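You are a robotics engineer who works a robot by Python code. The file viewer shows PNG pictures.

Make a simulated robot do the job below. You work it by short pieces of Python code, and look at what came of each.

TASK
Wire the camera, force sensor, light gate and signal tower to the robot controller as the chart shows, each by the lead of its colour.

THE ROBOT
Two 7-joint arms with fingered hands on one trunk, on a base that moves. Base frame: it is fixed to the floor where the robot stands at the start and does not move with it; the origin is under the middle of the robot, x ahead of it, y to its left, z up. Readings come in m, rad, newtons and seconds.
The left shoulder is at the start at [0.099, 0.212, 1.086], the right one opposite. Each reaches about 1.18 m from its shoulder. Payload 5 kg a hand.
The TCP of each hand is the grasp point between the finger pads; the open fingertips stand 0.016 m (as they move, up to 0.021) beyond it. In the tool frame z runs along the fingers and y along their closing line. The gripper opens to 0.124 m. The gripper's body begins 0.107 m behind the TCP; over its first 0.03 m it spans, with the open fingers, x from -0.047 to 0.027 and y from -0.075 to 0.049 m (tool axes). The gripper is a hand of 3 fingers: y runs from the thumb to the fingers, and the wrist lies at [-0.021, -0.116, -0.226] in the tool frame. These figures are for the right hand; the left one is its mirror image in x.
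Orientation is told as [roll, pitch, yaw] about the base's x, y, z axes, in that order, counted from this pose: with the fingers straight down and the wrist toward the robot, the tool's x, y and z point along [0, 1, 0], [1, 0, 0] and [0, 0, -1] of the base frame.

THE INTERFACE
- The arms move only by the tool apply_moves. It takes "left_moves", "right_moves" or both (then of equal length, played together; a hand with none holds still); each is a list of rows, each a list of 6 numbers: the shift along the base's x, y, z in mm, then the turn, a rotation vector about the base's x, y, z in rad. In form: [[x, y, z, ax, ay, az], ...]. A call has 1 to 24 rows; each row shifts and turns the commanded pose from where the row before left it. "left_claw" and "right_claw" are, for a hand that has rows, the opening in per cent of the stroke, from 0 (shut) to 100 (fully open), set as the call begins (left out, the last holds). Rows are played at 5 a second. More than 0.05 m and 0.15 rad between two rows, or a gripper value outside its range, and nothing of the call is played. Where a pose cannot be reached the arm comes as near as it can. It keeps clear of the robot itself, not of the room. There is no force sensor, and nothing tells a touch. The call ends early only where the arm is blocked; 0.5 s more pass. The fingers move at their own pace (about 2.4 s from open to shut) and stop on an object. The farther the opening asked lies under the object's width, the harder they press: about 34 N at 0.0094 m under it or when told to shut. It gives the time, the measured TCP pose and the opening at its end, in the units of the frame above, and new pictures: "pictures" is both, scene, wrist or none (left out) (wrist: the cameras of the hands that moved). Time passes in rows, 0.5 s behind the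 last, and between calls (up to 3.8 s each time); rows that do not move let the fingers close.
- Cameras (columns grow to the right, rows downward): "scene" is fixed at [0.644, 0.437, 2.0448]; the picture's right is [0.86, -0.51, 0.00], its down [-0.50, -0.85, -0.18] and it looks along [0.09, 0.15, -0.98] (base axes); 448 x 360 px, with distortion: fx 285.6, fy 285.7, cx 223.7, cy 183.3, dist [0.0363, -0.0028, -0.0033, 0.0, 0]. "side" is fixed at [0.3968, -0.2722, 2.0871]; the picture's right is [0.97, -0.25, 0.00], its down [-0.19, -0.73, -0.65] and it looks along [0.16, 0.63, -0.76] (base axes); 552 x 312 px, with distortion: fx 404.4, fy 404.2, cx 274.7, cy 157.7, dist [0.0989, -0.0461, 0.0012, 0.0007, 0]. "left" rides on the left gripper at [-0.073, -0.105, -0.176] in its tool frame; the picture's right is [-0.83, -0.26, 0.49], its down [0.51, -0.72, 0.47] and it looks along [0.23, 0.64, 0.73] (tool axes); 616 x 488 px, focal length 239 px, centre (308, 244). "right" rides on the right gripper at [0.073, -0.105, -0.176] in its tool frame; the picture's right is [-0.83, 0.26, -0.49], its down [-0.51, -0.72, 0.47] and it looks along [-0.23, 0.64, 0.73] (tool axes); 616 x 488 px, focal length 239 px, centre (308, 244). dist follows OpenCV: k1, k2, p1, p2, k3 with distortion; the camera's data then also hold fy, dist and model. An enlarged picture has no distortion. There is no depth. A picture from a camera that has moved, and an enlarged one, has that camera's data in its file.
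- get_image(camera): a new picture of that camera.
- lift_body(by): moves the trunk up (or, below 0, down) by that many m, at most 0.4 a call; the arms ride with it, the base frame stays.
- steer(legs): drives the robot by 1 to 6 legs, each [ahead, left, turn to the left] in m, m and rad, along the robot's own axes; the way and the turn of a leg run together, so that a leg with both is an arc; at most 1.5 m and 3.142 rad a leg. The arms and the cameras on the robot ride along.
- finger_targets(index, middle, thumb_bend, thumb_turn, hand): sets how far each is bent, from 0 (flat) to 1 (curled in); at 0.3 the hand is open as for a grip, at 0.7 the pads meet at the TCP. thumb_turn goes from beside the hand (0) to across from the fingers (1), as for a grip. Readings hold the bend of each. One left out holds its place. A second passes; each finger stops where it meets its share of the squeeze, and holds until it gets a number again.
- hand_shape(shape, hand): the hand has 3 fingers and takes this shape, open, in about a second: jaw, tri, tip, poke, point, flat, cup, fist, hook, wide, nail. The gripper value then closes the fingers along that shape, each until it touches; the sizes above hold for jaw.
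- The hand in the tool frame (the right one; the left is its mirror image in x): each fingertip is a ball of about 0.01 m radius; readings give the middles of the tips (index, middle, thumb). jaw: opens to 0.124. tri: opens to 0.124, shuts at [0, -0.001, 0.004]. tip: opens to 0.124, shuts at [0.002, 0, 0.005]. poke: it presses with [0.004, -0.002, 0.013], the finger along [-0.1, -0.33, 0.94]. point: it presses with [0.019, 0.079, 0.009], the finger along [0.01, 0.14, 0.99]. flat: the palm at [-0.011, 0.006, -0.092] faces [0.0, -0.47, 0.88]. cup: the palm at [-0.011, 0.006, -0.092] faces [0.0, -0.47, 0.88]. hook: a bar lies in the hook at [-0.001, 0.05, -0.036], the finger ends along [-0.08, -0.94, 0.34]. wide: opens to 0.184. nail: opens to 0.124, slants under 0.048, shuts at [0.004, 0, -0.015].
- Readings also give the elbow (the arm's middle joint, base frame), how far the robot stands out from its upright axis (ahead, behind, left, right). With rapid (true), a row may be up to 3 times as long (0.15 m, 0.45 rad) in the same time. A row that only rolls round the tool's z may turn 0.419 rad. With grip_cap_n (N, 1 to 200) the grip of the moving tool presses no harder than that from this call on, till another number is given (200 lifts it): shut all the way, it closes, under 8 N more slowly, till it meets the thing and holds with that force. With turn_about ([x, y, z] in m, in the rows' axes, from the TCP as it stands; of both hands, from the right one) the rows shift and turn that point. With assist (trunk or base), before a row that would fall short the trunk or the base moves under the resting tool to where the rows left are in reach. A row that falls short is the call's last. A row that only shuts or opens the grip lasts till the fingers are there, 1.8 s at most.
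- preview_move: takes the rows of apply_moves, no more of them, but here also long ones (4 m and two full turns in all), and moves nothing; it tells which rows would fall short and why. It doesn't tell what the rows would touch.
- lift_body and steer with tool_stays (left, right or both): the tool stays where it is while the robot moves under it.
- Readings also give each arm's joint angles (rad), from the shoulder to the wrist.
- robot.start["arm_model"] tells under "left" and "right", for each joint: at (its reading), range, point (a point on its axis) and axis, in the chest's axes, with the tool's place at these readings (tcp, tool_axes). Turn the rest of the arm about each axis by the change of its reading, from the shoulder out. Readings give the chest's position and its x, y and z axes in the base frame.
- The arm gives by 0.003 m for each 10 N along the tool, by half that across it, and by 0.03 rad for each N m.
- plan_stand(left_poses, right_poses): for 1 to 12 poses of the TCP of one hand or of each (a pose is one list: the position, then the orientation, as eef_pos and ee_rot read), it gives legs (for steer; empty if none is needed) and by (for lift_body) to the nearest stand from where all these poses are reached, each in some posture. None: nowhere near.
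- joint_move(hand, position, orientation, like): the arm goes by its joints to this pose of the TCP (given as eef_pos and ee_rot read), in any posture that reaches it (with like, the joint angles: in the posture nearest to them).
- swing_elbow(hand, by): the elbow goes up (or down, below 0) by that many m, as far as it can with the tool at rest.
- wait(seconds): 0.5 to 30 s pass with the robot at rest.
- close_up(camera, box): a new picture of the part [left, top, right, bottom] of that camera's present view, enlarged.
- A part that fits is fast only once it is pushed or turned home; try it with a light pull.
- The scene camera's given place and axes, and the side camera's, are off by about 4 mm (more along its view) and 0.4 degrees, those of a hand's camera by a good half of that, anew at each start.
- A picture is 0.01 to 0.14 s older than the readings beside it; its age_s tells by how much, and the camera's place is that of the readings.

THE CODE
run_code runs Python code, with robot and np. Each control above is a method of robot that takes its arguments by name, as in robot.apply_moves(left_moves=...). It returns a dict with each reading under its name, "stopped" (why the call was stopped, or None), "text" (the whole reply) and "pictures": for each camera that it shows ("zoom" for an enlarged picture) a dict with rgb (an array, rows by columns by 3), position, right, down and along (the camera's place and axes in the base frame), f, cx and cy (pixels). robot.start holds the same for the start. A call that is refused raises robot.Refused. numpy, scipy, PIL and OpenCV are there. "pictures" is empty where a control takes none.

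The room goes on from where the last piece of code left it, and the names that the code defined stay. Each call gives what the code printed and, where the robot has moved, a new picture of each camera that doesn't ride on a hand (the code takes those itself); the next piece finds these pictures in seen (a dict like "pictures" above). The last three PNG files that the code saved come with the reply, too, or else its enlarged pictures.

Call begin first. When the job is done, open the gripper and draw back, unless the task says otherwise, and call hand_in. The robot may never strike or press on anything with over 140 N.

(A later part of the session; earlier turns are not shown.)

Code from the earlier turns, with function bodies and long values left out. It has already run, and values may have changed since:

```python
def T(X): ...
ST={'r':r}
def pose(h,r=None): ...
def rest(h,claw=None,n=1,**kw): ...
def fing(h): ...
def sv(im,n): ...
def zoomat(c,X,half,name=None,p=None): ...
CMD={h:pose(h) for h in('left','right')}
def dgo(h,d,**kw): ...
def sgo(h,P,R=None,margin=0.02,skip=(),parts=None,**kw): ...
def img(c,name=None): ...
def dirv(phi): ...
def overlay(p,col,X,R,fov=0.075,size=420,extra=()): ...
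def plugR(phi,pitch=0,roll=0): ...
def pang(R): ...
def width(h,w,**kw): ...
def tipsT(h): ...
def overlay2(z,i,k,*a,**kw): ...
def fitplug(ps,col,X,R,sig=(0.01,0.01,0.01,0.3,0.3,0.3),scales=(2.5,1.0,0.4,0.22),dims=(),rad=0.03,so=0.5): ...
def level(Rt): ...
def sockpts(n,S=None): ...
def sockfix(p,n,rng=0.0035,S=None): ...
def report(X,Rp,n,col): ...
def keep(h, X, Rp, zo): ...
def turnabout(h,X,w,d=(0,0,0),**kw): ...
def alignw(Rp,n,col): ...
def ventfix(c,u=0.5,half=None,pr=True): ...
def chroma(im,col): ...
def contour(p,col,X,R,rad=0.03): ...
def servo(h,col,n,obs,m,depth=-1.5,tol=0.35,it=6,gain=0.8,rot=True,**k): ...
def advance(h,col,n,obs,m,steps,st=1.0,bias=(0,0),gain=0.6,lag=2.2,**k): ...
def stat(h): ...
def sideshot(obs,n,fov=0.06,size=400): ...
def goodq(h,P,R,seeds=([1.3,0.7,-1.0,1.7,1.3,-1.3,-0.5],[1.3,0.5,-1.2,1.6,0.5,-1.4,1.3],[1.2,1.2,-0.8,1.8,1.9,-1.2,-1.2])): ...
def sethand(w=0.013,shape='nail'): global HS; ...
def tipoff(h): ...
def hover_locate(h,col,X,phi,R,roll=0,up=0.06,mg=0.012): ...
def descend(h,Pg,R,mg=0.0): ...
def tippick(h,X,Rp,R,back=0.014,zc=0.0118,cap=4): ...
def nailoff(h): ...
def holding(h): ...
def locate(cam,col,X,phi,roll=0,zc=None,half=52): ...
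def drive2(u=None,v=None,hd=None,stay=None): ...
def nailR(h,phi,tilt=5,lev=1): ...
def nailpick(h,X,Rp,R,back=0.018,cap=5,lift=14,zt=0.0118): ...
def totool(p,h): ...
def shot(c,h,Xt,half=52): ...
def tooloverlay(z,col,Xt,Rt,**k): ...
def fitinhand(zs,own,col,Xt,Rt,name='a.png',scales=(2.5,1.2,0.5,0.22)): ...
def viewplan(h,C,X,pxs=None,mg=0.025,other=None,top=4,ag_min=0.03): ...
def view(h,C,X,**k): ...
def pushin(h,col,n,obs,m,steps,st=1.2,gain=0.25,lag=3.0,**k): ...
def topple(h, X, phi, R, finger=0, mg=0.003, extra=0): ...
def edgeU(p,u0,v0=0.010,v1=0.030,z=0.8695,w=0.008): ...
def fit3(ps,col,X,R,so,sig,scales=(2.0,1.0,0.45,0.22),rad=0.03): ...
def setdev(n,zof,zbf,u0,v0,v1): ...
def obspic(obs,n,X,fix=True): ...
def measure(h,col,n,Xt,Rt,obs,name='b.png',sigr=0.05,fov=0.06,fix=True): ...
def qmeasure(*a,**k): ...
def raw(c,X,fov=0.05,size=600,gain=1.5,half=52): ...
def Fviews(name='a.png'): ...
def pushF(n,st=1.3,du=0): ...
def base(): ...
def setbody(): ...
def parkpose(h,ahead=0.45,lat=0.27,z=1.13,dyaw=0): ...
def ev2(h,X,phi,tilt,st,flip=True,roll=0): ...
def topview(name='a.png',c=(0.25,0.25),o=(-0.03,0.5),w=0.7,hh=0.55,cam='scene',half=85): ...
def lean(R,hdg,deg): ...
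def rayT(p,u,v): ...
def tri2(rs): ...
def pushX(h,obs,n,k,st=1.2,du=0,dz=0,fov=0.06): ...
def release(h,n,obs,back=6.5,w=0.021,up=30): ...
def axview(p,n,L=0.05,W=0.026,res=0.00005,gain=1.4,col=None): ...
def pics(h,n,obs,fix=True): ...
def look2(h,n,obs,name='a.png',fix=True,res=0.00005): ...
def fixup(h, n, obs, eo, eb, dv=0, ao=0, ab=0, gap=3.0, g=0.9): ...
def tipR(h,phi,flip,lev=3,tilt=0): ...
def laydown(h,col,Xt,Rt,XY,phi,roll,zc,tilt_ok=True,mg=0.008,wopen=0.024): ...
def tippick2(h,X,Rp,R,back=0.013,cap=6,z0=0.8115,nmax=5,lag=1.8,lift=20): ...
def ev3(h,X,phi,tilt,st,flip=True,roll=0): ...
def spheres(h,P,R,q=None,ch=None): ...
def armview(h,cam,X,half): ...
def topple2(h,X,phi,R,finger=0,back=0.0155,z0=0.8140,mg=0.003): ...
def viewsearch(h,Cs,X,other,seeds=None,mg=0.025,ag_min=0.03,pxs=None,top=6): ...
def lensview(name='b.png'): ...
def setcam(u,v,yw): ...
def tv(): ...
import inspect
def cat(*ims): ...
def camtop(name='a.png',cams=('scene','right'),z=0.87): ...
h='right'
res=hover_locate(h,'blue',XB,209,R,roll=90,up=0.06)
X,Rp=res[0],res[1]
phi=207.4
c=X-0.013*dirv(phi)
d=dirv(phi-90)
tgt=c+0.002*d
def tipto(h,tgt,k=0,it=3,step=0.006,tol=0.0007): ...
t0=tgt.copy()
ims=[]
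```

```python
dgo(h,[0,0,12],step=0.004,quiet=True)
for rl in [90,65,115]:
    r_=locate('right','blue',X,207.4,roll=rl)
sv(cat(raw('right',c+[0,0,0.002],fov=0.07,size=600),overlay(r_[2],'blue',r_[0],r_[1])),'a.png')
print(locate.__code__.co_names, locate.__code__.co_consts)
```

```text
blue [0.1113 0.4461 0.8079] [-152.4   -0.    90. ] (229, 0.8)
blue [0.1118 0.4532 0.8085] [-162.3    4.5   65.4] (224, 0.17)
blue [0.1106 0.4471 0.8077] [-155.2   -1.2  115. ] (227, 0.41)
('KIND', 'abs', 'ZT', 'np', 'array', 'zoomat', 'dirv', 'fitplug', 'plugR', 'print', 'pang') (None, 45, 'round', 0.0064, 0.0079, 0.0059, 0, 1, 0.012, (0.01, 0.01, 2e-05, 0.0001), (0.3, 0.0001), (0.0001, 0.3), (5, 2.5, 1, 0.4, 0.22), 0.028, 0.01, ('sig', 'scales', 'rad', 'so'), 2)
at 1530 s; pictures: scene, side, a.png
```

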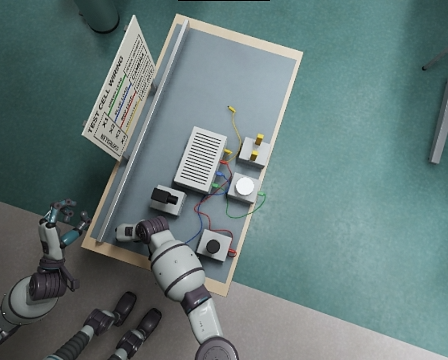

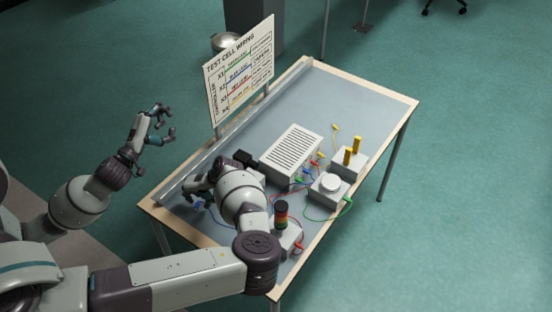

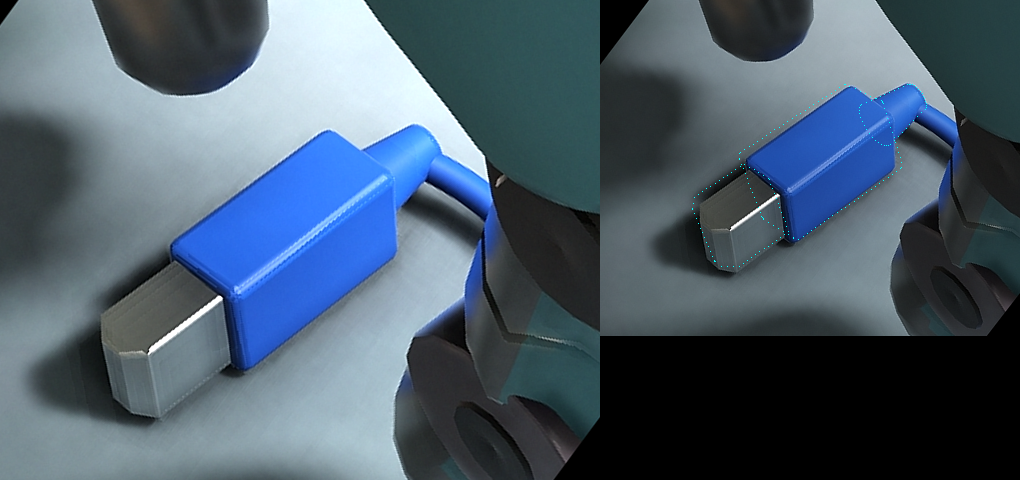

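```python
X=np.array([0.1113,0.4461,0.8079]); phi=207.6
c=X-0.013*dirv(phi); d=dirv(phi+90)
tgt=c-0.003*d+0.001*dirv(phi); tgt[2]=0.833
print(tipto(h,tgt,it=3))
dgo(h,[0,0,(0.8235-tipsT(h)[0][2])*1000],step=0.002,quiet=True)
def rep():
    print(np.round((pose(h)[0]-CMD[h][0])*1000,1),'s %.1f a %.1f z %.1f'%((tipsT(h)[0]-c)@d*1000,(tipsT(h)[0]-c)@dirv(phi)*1000,tipsT(h)[0][2]*1000))
    ims.append(raw('right',c+0.008*d+[0,0,0.003],fov=0.07,size=400))
ims=[]; rep()
for mv in [d*7,d*6,d*6+np.array([0,0,-1.5])]:
    dgo(h,mv,step=0.003,quiet=True); rep()
sv(cat(*ims),'a.png')
```

```text
[ 2.1611  0.9758 -0.2953]
[-1.1  1.6 -2.3] s -4.3 a 0.6 z 825.8
[ 0.1  1.7 -2.7] s 3.1 a -0.5 z 825.4
[ 0.3  0.6 -1.9] s 10.2 a -0.1 z 826.2
[-1.7  0.5 -1.4] s 15.4 a 1.7 z 825.2
at 1536 s; pictures: scene, side, a.png
```

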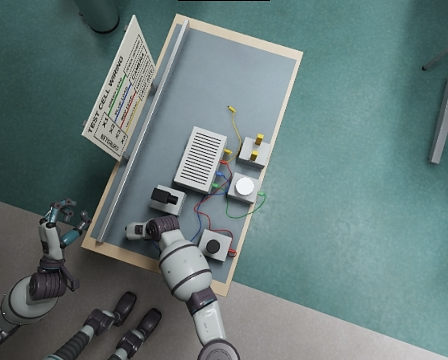

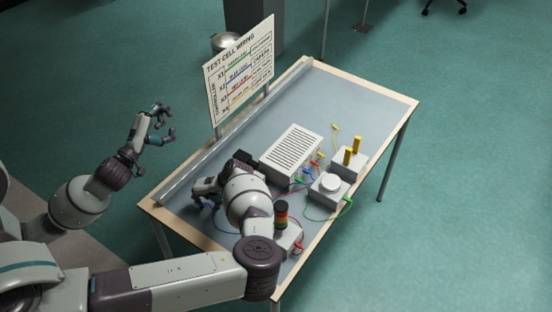

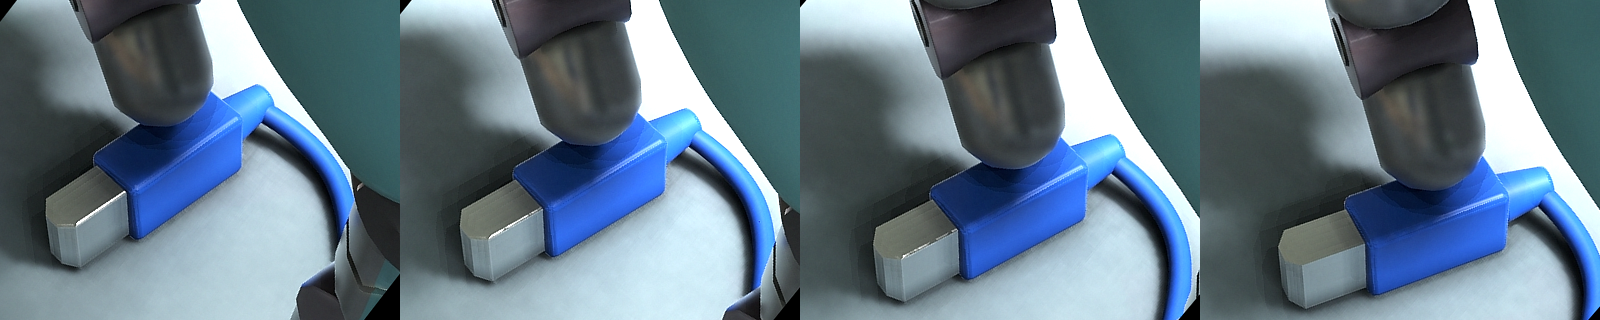

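```python
dgo(h,[0,0,14],step=0.004,quiet=True)
r_=locate('right','blue',X+0.012*d,197,roll=90)
X=r_[0]; phi=pang(r_[1])[0]%360; print(phi)
sv(overlay(r_[2],'blue',r_[0],r_[1]),'b.png')
c=X-0.013*dirv(phi); d=dirv(phi-90)
tgt=c+0.0005*d+0.0005*dirv(phi); tgt[2]=0.832
print(tipto(h,tgt,it=4))
dgo(h,[0,0,-4],step=0.002,quiet=True)
ims=[]; rep()
e=(tgt-tipsT(h)[0])*1000; e[2]=(0.8235-tipsT(h)[0][2])*1000
e[:2]*=0.6
dgo(h,e,step=0.002,quiet=True); rep()
sv(cat(*ims),'a.png')
```

```text
blue [0.117  0.4296 0.8079] [-165.4   -0.    90. ] (186, 0.8)
194.6
[0.7288 0.4614 1.0129]
[ 0.8 -0.1 -2.9] s -0.2 a -0.2 z 827.7
[1.8 1.2 0.7] s -0.5 a -1.5 z 827.6
at 1541 s; pictures: scene, side, b.png, a.png
```

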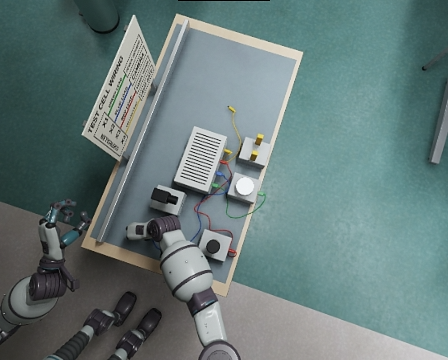

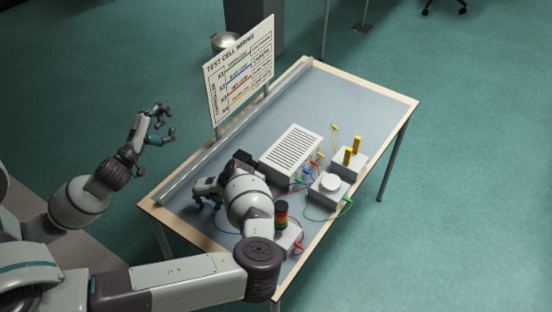

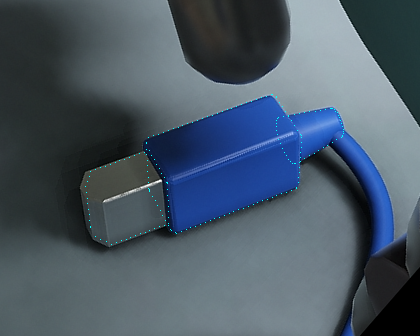

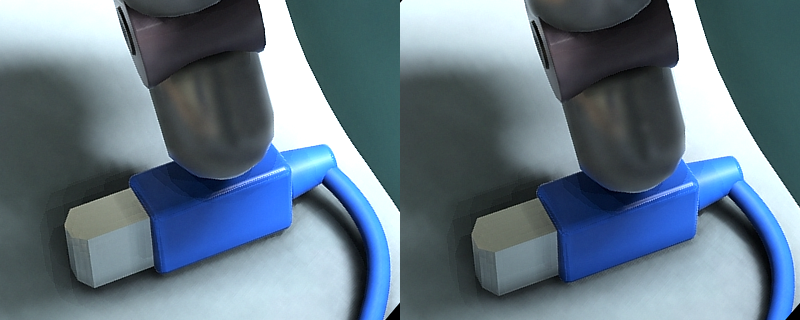

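```python
ims=[]
dgo(h,d*22+np.array([0,0,-1.0]),step=0.006,quiet=True); rep()
dgo(h,[0,0,16],step=0.005,quiet=True); rep()
sv(cat(*ims),'a.png')
```

```text
[ 1.2  0.2 -2.1] s 22.2 a 0.4 z 823.1
[ 0.2  0.1 -1.8] s 22.3 a 1.4 z 839.4
at 1544 s; pictures: scene, side, a.png
```

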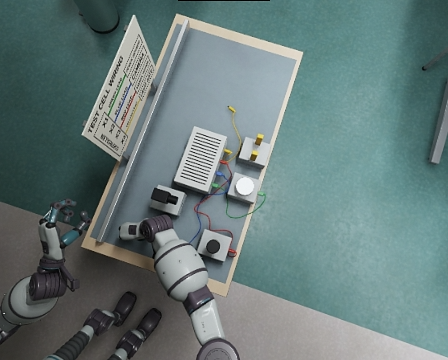

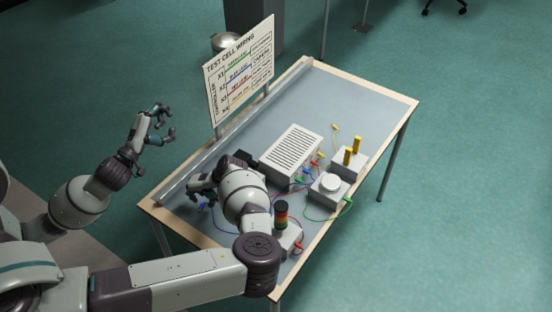

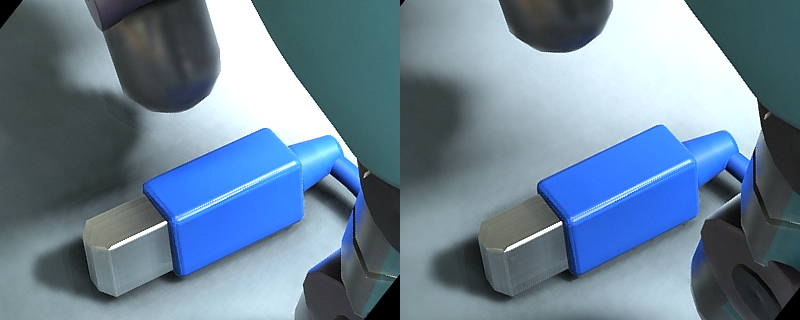

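```python
r_=locate('right','blue',X,phi,roll=90)
X=r_[0]; phi=pang(r_[1])[0]%360; print(phi)
c=X-0.013*dirv(phi); d=dirv(phi+90)
tgt=c+0.001*d+0.0005*dirv(phi); tgt[2]=0.832
print(tipto(h,tgt,it=4))
dgo(h,[0,0,-4],step=0.002,quiet=True)
ims=[]
e=(tgt-tipsT(h)[0])*1000; e[2]=(0.824-tipsT(h)[0][2])*1000
e[:2]*=0.6
dgo(h,e,step=0.002,quiet=True); rep()
for mv in [d*6,d*5,d*5+np.array([0,0,-1.5])]:
    dgo(h,mv,step=0.003,quiet=True); rep()
sv(cat(*ims),'a.png')
```

```text
blue [0.1178 0.4302 0.8079] [-163.   -0.   90.] (217, 0.82)
197.0
[-0.0542 -0.1871 -0.2001]
[ 0.8  0.1 -2. ] s 1.3 a 0.5 z 825.8
[ 1.   0.3 -2.8] s 5.3 a 0.0 z 826.0
[ 0.3  0.7 -1.8] s 12.8 a 0.8 z 826.7
[-0.2  2.8 -2.2] s 14.8 a -0.4 z 824.2
at 1550 s; pictures: scene, side, a.png
```

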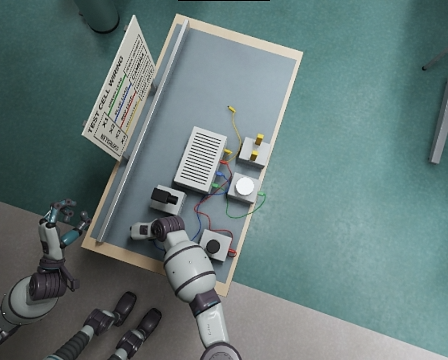

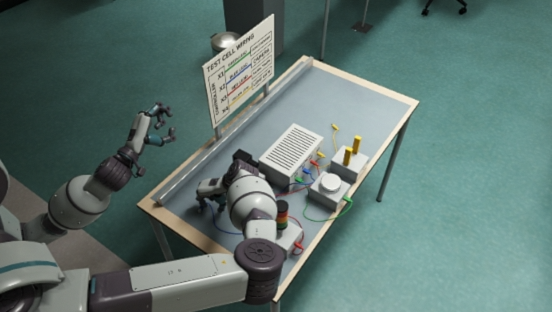

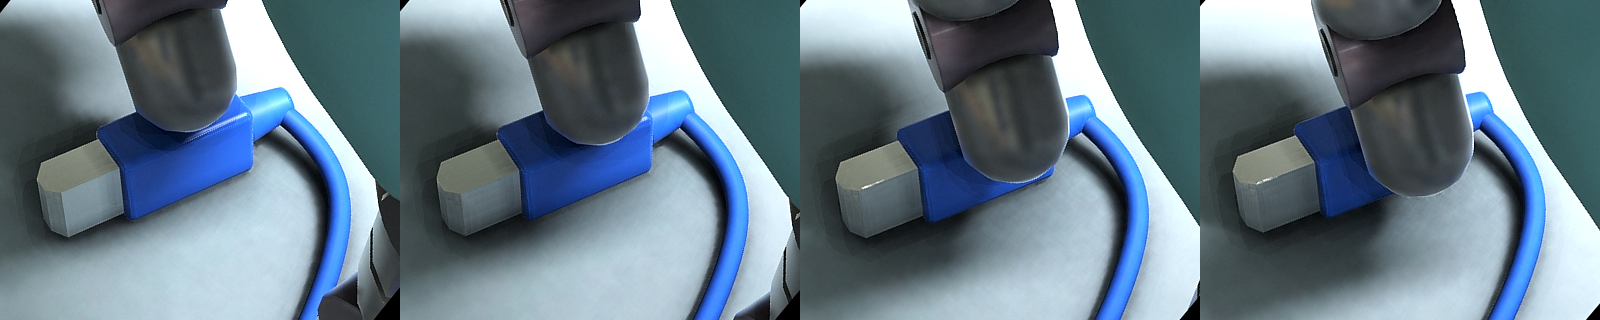

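```python
dgo(h,[0,0,12],step=0.004,quiet=True)
c=X-0.013*dirv(phi); d=dirv(phi-90)
tgt=c+0.001*d+0.0005*dirv(phi); tgt[2]=0.831
print(tipto(h,tgt,it=4))
dgo(h,[0,0,-4],step=0.002,quiet=True)
ims=[]
e=(tgt-tipsT(h)[0])*1000; e[2]=(0.8215-tipsT(h)[0][2])*1000
e[:2]*=0.6
dgo(h,e,step=0.002,quiet=True); rep()
for mv in [d*7,d*6+np.array([0,0,-1.0]),d*6+np.array([0,0,-2.0])]:
    dgo(h,mv,step=0.003,quiet=True); rep()
sv(cat(*ims),'a.png')
```

```text
[ 0.3231 -0.1043 -0.5429]
[1.1 3.1 1.9] s 6.9 a -0.8 z 826.0
[0.9 3.6 0.6] s 8.7 a 1.7 z 822.8
[ 2.5  1.5 -1.8] s 13.6 a -0.0 z 820.2
[ 1.6  2.1 -3. ] s 21.1 a -0.0 z 816.6
at 1560 s; pictures: scene, side, a.png
```

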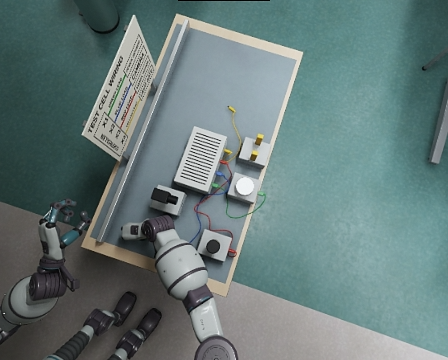

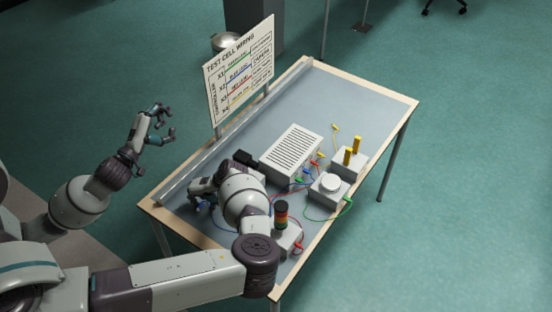

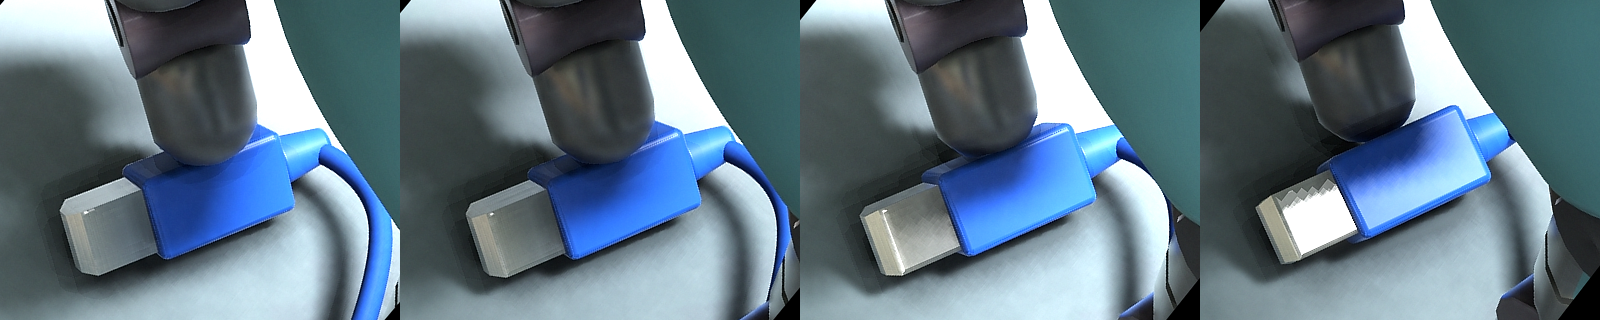

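```python
ims=[]
dgo(h,d*6+np.array([0,0,0.5]),step=0.002,quiet=True); rep()
dgo(h,d*2+np.array([0,0,25]),step=0.005,quiet=True); rep()
r_=locate('right','blue',X+0.012*d-[0,0,0.002],phi+6,roll=0)
ims.append(overlay(r_[2],'blue',r_[0],r_[1]))
sv(cat(*ims),'a.png')
```

```text
[ 1.2  3.2 -2.9] s 28.3 a 0.0 z 817.2
[ 0.5  2.9 -1.2] s 30.3 a 0.8 z 843.9
blue [0.1189 0.4361 0.8059] [-155.5   -0.    -0. ] (224, 0.49)
at 1563 s; pictures: scene, side, a.png
```

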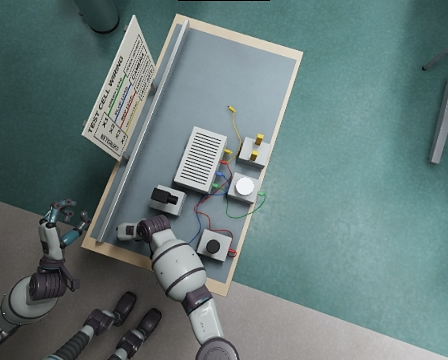

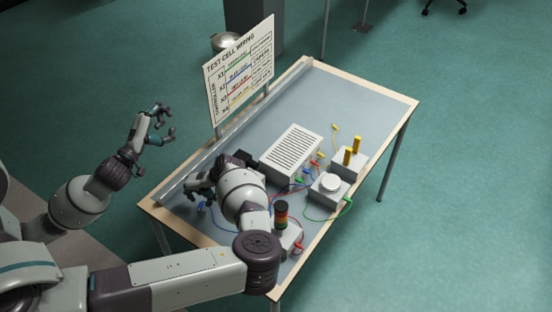

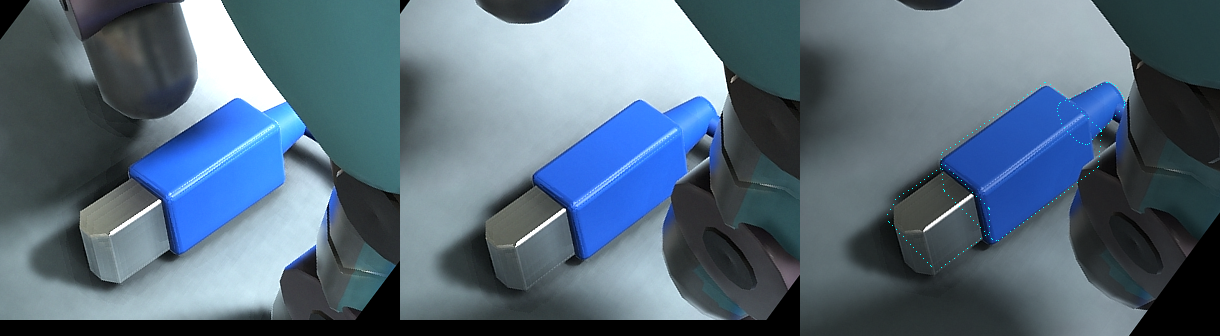

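```python
r_=locate('right','blue',np.array([0.119,0.434,0.8079]),207,roll=90)
X=r_[0]; phi=pang(r_[1])[0]%360; print(phi)
c=X-0.013*dirv(phi); d=dirv(phi+90)
tgt=c+0.002*d+0.0005*dirv(phi); tgt[2]=0.831
t0=tgt.copy(); t0[2]=0.84
tipto(h,t0,it=1)
print(tipto(h,tgt,it=4))
dgo(h,[0,0,-4],step=0.002,quiet=True)
ims=[]
e=(tgt-tipsT(h)[0])*1000; e[2]=(0.822-tipsT(h)[0][2])*1000
e[:2]*=0.6
dgo(h,e,step=0.002,quiet=True); rep()
for mv in [d*7,d*6+np.array([0,0,-1.0]),d*6+np.array([0,0,-2.0])]:
    dgo(h,mv,step=0.003,quiet=True); rep()
sv(cat(*ims),'a.png')
```

```text
blue [0.1183 0.4341 0.8079] [-154.6   -0.    90. ] (226, 0.54)
205.4
[0.5375 0.5081 0.7751]
[0.8 2.4 1.8] s 2.7 a -1.0 z 827.4
[-0.8  3.8  0.7] s 5.1 a -0.9 z 825.7
[ 0.4  2.2 -2.3] s 15.4 a 0.7 z 821.4
[ 0.1  1.9 -3.8] s 20.6 a -0.2 z 817.6
at 1572 s; pictures: scene, side, a.png
```

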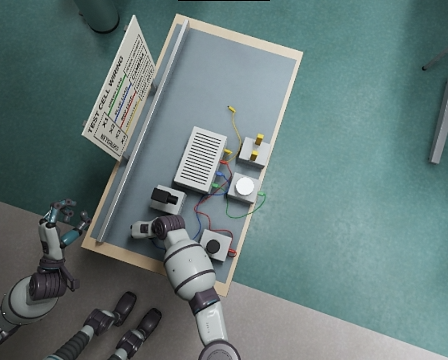

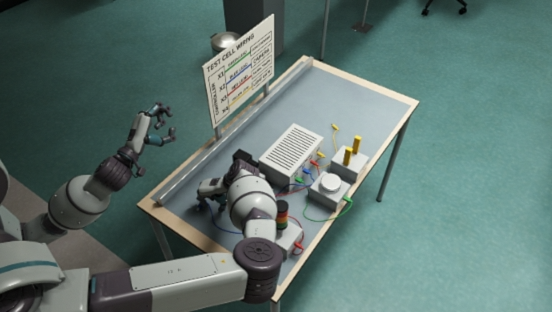

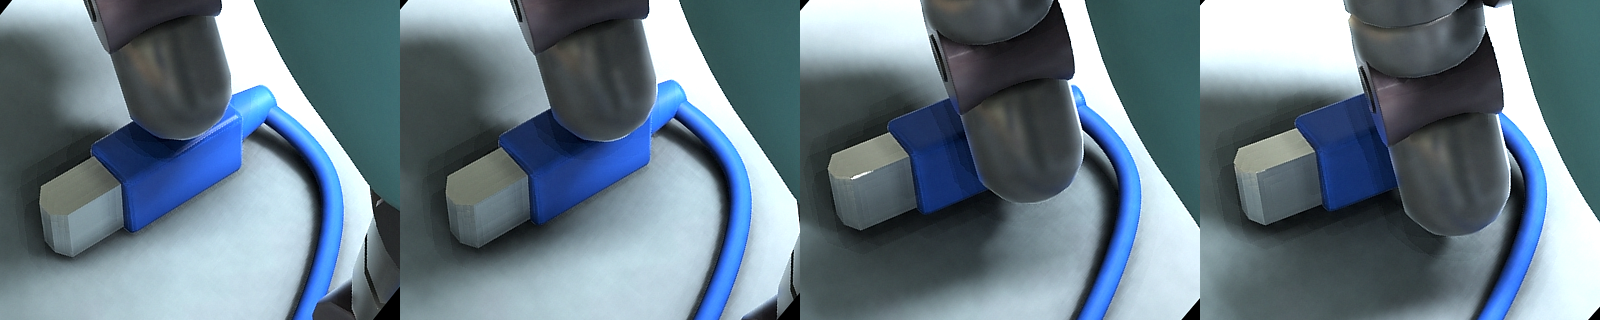

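```python
dgo(h,[0,0,35],step=0.008,quiet=True)
width(h,0.025); fing(h); sethand(0.025,'tip')
R=tipR(h,194,True)
res=hover_locate(h,'blue',np.array([0.117,0.439,0.8079]),193,R,roll=90,up=0.05)
X,Rp=res[0],res[1]; phi=pang(Rp)[0]%360
sv(overlay(res[2],'blue',X,Rp),'a.png')
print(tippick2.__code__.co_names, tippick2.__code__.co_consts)
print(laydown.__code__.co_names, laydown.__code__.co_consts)
```

```text
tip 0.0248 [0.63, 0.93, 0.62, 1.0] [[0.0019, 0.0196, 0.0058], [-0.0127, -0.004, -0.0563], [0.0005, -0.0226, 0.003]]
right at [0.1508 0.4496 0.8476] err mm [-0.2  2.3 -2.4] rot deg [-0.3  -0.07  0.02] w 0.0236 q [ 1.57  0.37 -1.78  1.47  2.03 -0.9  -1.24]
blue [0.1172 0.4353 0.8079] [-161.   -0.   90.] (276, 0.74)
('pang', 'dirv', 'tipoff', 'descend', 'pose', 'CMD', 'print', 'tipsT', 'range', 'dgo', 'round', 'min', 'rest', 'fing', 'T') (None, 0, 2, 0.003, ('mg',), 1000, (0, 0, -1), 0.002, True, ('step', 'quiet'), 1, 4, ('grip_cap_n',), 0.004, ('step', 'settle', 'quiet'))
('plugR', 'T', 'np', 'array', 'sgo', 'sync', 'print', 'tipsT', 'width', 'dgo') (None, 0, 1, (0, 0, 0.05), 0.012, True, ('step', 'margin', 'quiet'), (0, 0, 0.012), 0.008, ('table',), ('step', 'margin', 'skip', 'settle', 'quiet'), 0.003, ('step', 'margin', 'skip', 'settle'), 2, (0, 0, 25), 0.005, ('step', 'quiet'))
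at 1577 s; pictures: scene, side, a.png
```

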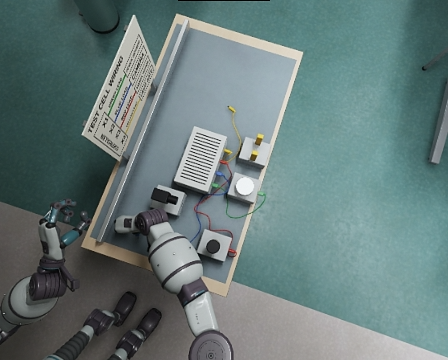

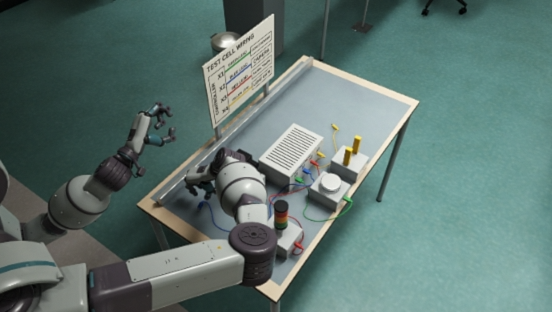

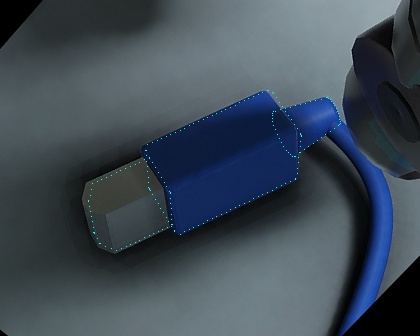

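```python
R=tipR(h,phi,True)
Xt,Rt=tippick2(h,X,Rp,R,back=0.013,cap=6,lift=10)
print(Xt,Rt)
P,Rm=pose(h)
sv(raw('right',P+Rm@Xt-0.013*dirv(phi),fov=0.08,size=600),'a.png')
```

```text
clear at grip (0.0334, 'camhead', 'wrist')
check right (0.028, 'camhead', 'fore') ikerr 0.0000 arms (0.141, 'fore', 'thumb1') q [ 1.52  0.37 -1.78  1.46  2.03 -0.93 -1.34]
right at [0.1298 0.4375 0.8186] err mm [-0.7 -2.7  3.1] rot deg [-0.16 -0.12 -0.  ] w 0.0251 q [ 1.53  0.38 -1.78  1.46  2.03 -0.93 -1.34]
[0.8148 0.8137] 3.079313882860202
[0.8123 0.8115] 1.6
[0.8143 0.8142] 4.6
tip 0.0083 [0.69, 1.0, 0.66, 1.0] [[0.0021, 0.0096, 0.0047], [-0.0127, -0.0042, -0.0695], [-0.0004, -0.0169, 0.0035]]
tip 0.0082 [0.68, 1.0, 0.66, 1.0] [[0.0024, 0.0115, 0.0046], [-0.0126, -0.0031, -0.0697], [0.0002, -0.0172, 0.0028]]
[0.0141 0.0001 0.01  ] [[ 1.     -0.001   0.0012]
 [-0.0012  0.048   0.9988]
 [-0.0011 -0.9988  0.048 ]]
at 1585 s; pictures: scene, side, a.png
```

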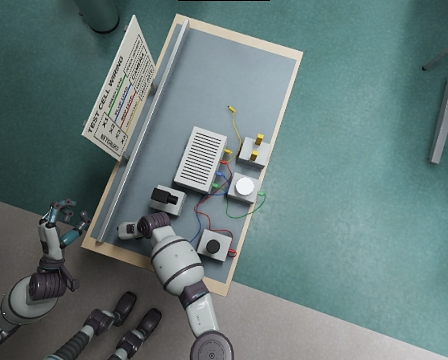

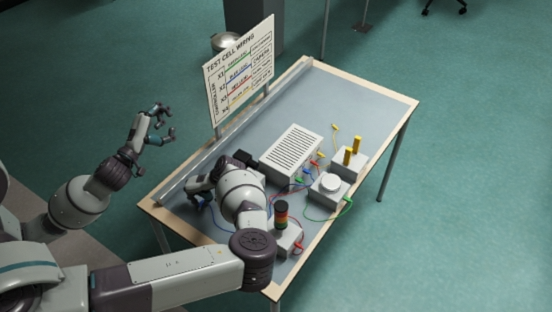

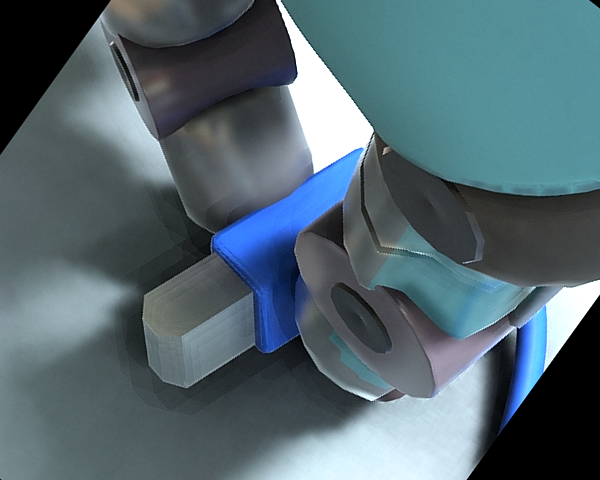

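```python
rest(h,0,grip_cap_n=9)
dgo(h,[0,0,20],step=0.006,quiet=True)
sethand(0.012,'tip')
def poseFor(X,Rp,Xt,Rt):
    R=Rp@Rt.T; return X-R@Xt,R
for ph,XY in [(165,(0.108,0.458)),(135,(0.108,0.478)),(105,(0.112,0.49))]:
    P,R=poseFor(np.array([XY[0],XY[1],0.84]),plugR(ph,0,90),Xt,Rt)
    sgo(h,P,R,step=0.008,margin=0.012,quiet=True)
fing(h)
P,Rm=pose(h)
a=raw('right',P+Rm@Xt-0.013*dirv(105),fov=0.08,size=600)
sv(cat(a,img('right')['rgb']),'a.png'); print(ST['r']['right_joint angles'])
```

```text
tip 0.0072 [0.68, 1.0, 0.66, 1.0] [[0.0032, 0.0113, 0.005], [-0.0123, -0.0032, -0.071], [0.0002, -0.0172, 0.0028]]
[1.354, 0.438, -1.676, 1.977, 0.386, -1.189, 1.251]
at 1592 s; pictures: scene, side, a.png
```

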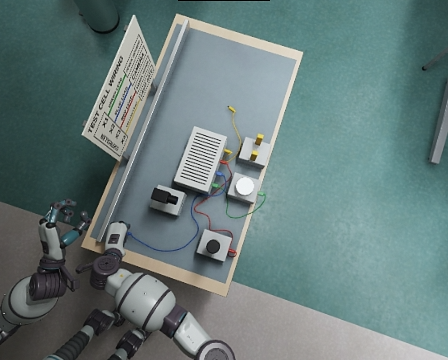

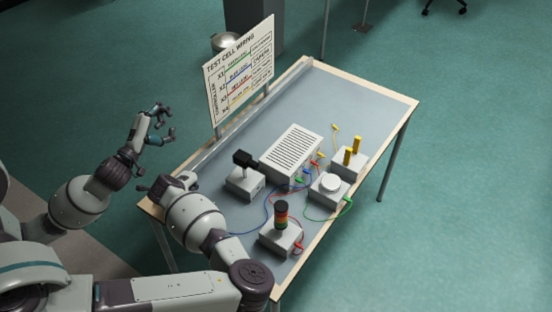

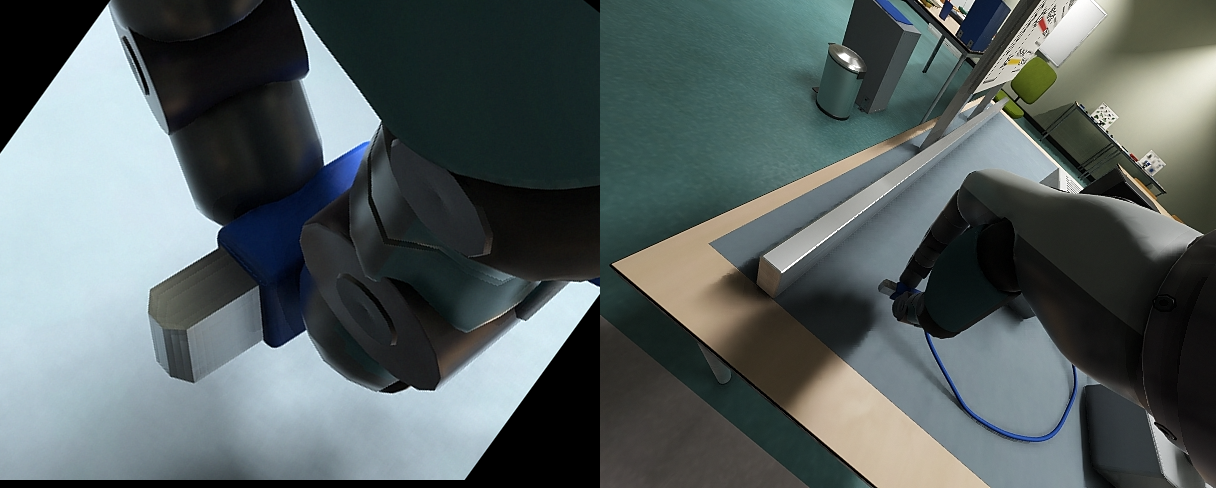

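```python
laydown(h,'blue',Xt,Rt,(0.112,0.49),105,90,0.8085)
r_=locate('right','blue',np.array([0.112,0.49,0.8079]),105,roll=90)
sv(cat(overlay(r_[2],'blue',r_[0],r_[1]),img('right')['rgb']),'a.png')
```

```text
right at [0.1165 0.477  0.8193] err mm [1.5 0.8 0.8] rot deg [-0.01 -0.18 -0.19] w 0.008 q [ 1.32  0.43 -1.7   1.93  0.34 -1.16  1.26]
[0.8161 0.8149]
blue [0.1075 0.4837 0.8079] [128.  -0.  90.] (189, 0.32)
at 1599 s; pictures: scene, side, a.png
```

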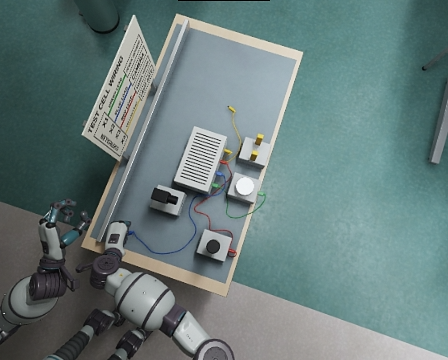

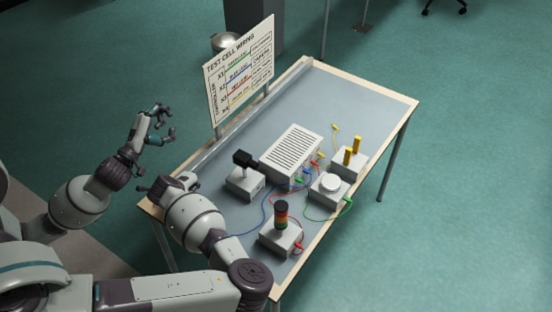

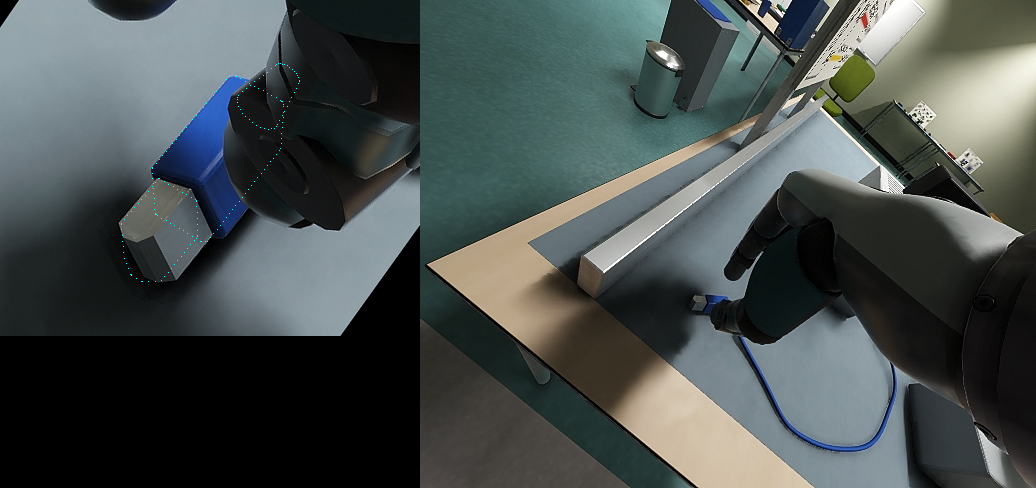

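```python
dgo(h,np.array([0,0,22])-dirv(110)*22-dirv(200)*-10,step=0.008,quiet=True)
best=None
for rl in [90,60,120,30,150,0]:
    r_=locate('right','blue',np.array([0.107,0.483,0.8079]),125,roll=rl)
a=raw('right',np.array([0.113,0.47,0.808]),fov=0.09,size=700)
sv(cat(a,img('right')['rgb']),'a.png')
```

```text
blue [0.1138 0.486  0.8079] [104.9   0.   90. ] (199, 0.13)
blue [0.1062 0.4784 0.8063] [145.1 -11.2  62. ] (201, 0.16)
blue [0.1092 0.4833 0.8081] [127.6   1.5 120. ] (204, 0.5)
blue [0.111  0.4818 0.8062] [128.5   2.   29.9] (198, 0.7)
blue [0.1083 0.4822 0.8096] [132.3  12.4 149.2] (199, 0.42)
blue [0.1099 0.483  0.8059] [127.7  -0.   -0. ] (197, 0.79)
at 1600 s; pictures: scene, side, a.png
```

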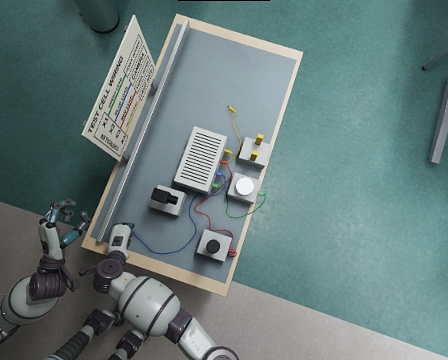

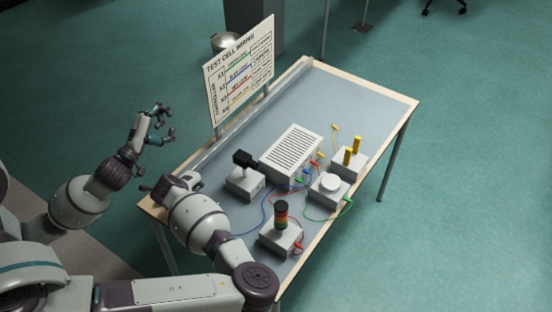

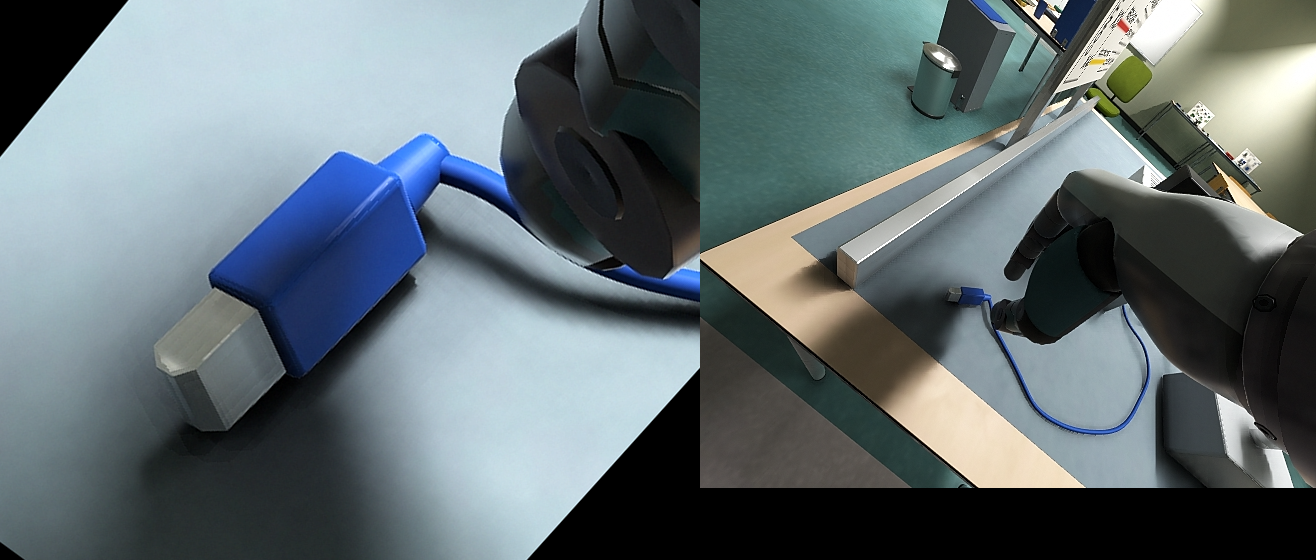

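```python
r0=locate('right','blue',np.array([0.11,0.483,0.8059]),127,roll=0)
r1=locate('right','blue',np.array([0.11,0.483,0.8059]),127,roll=25)
s=raw('scene',np.array([0.115,0.47,0.808]),fov=0.09,size=420,half=12)
sv(cat(overlay(r0[2],'blue',r0[0],r0[1]),overlay(r1[2],'blue',r1[0],r1[1]),s),'a.png')
cp=T(r0[2]['position']); v=cp-r0[0]; print(cp, v@dirv(128), v@dirv(218), v[2])
```

```text
blue [0.1099 0.4831 0.8059] [127.7  -0.   -0. ] (197, 0.79)
blue [0.1108 0.4822 0.806 ] [128.    0.4  25. ] (198, 0.73)
[-0.0177  0.4958  1.0369] 0.0885505609724266 0.09276668574060198 0.23103749338540414
at 1600 s; pictures: a.png
```

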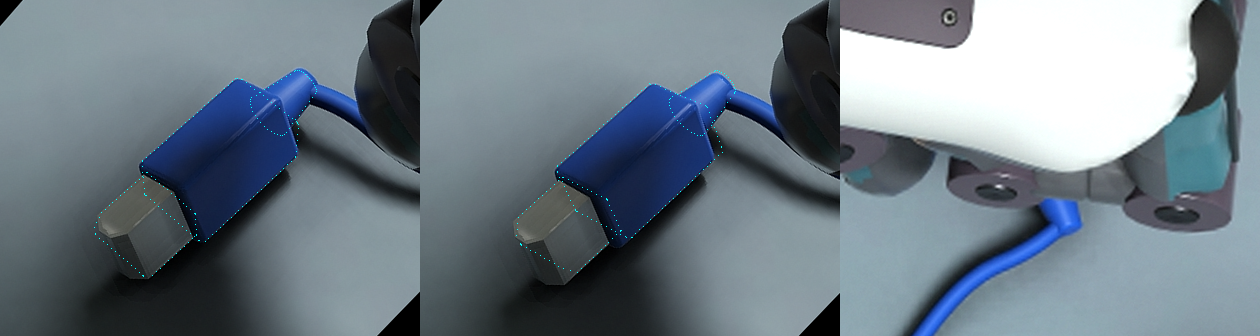

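```python
width(h,0.04); sethand(0.04,'tip')
X=np.array([0.108,0.4833,0.8093]); phi=128
R=tipR(h,phi,True)
c=X-0.014*dirv(phi); d=dirv(phi-90)
tgt=c+0.002*d; tgt[2]=0.836
f=np.array(ST['r']['right_fingertips'][0])
sgo(h,tgt+[0,0,0.015]-R@f,R,margin=0.01,quiet=True,step=0.012)
print(tipto(h,tgt,it=4))
ims=[]; rep()
e=(tgt-tipsT(h)[0])*1000; e[2]=-7; e[:2]*=0.6
dgo(h,e,step=0.002,quiet=True); rep()
for mv in [d*5+np.array([0,0,-5.0]),d*6+np.array([0,0,-2.0]),d*6+np.array([0,0,-1.5])]:
    dgo(h,mv,step=0.003,quiet=True); rep()
sv(cat(*ims),'a.png')
```

```text
[0.4862 0.058  1.4248]
[1.1 0.4 1. ] s 2.4 a -0.3 z 837.4
[1.1 0.8 1. ] s 2.4 a 0.2 z 830.4
[ 1.6  1.  -0.8] s 8.0 a 0.0 z 823.6
[ 0.1  0.3 -1.3] s 12.4 a 0.5 z 821.1
[ 2.1  0.4 -0.5] s 19.9 a -0.7 z 820.4
at 1610 s; pictures: scene, side, a.png
```

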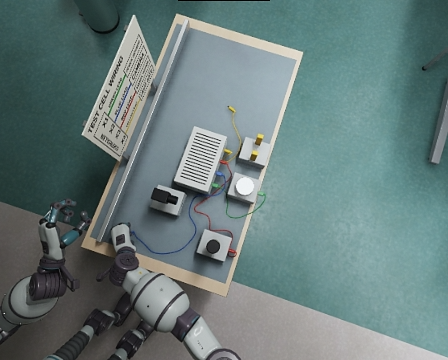

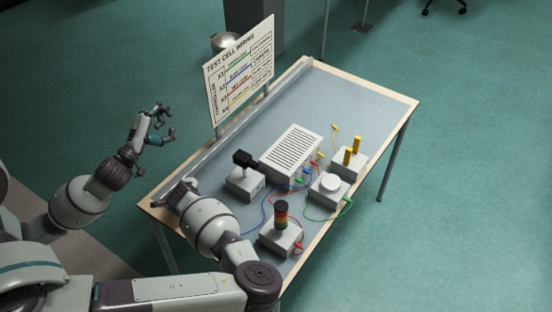

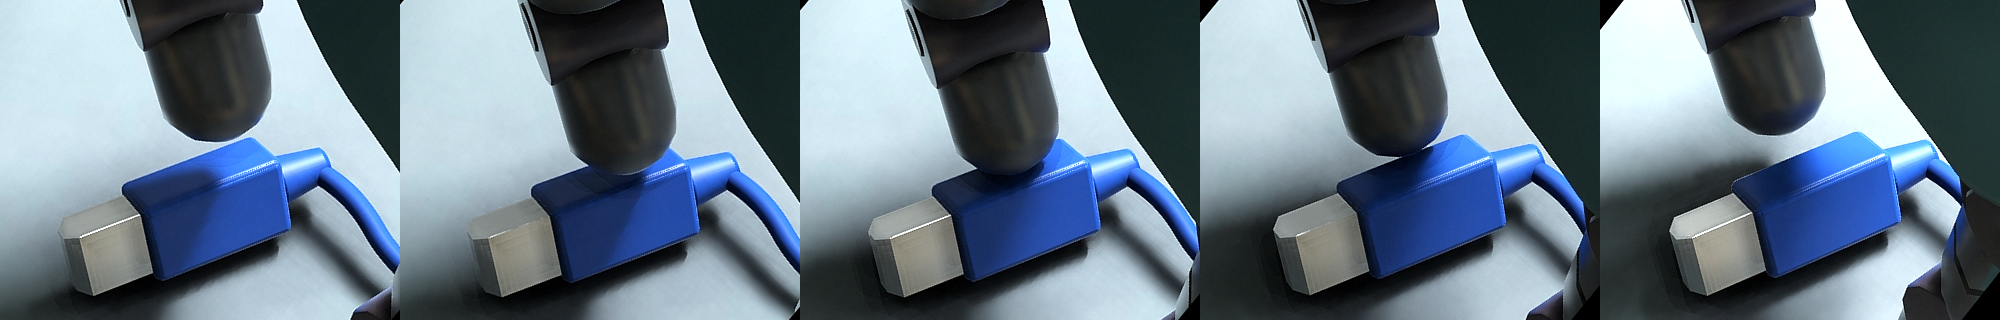

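```python
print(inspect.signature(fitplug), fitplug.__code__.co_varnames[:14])
Xc=np.array([0.114,0.474,0.809])
zs=[zoomat('right',Xc,40)]
dgo(h,[0,0,25],step=0.008,quiet=True)
dgo(h,dirv(38)*50-dirv(128)*40+np.array([0,0,10]),step=0.015,quiet=True)
zs.append(zoomat('right',Xc,40))
dgo(h,-dirv(38)*130-dirv(128)*40+np.array([0,0,-10]),step=0.02,quiet=True)
zs.append(zoomat('right',Xc,40))
for z in zs: print(T(z['position']))
sv(cat(*[z['rgb'] for z in zs]),'a.png')
```

```text
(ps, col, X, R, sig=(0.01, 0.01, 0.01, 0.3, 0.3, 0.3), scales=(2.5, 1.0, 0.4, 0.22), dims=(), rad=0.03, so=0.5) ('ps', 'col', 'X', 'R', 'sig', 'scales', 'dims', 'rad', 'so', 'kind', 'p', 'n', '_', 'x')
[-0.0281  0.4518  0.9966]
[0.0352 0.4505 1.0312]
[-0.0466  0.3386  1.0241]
at 1614 s; pictures: scene, side, a.png
```

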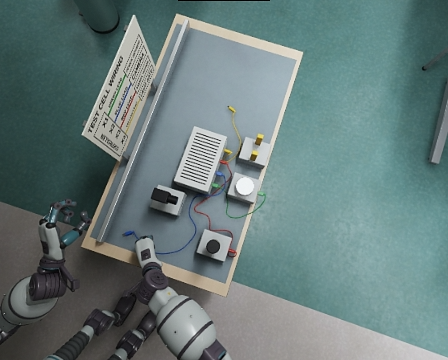

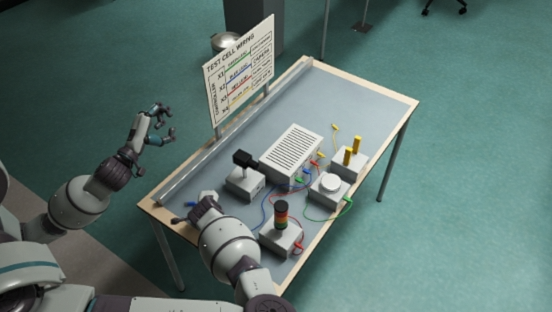

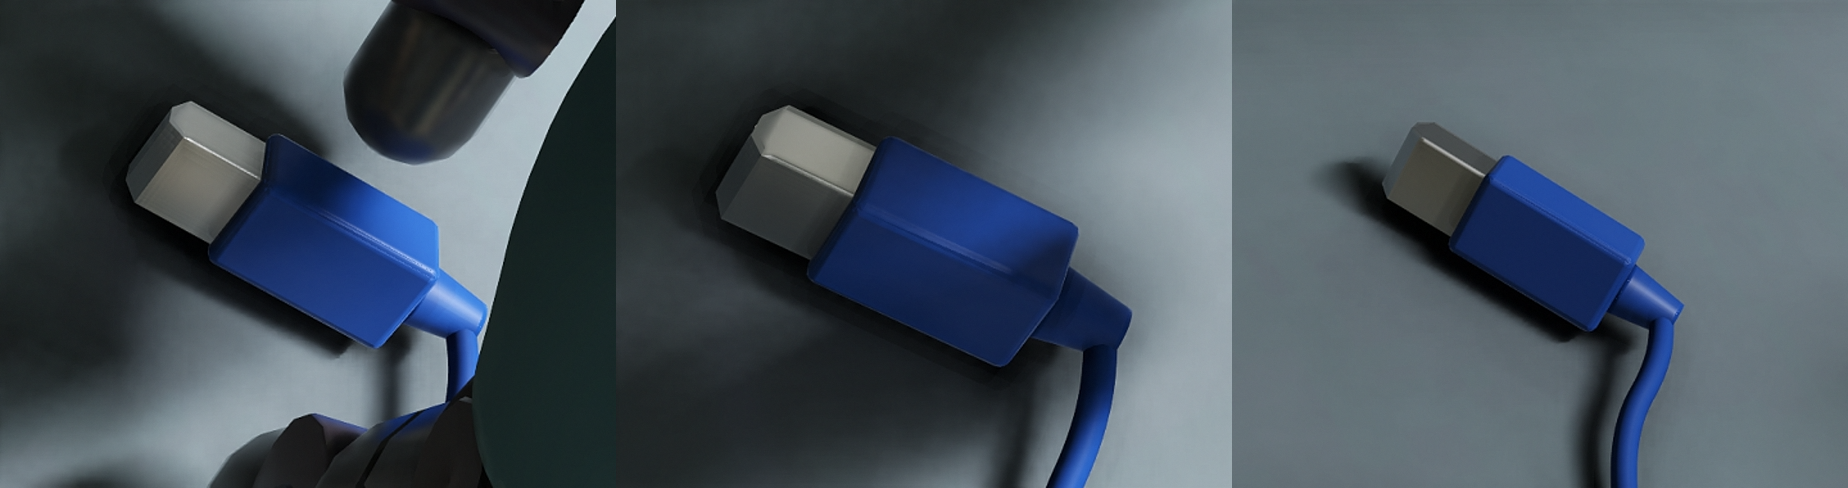

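```python
for rl in [105,115]:
    o=fitplug(zs,'blue',np.array([0.108,0.4833,0.8093]),plugR(128,0,rl),scales=(4,2.5,1.0,0.4,0.22))
    print(o[0],pang(o[1]),o[2:])
sv(cat(*[overlay(z,'blue',o[0],o[1]) for z in zs]),'a.png')
```

```text
[0.1059 0.4823 0.8124] [127.2  -1.1 103.3] ((605, 0.66, array([ 0.2,  0.2, -0.9,  0.2,  0.6, -0.4])),)
[0.1059 0.4823 0.8124] [127.2  -1.1 103.3] ((605, 0.66, array([ 0.2,  0.2, -0.9,  0.2,  0.6, -0.4])),)
at 1614 s; pictures: a.png
```

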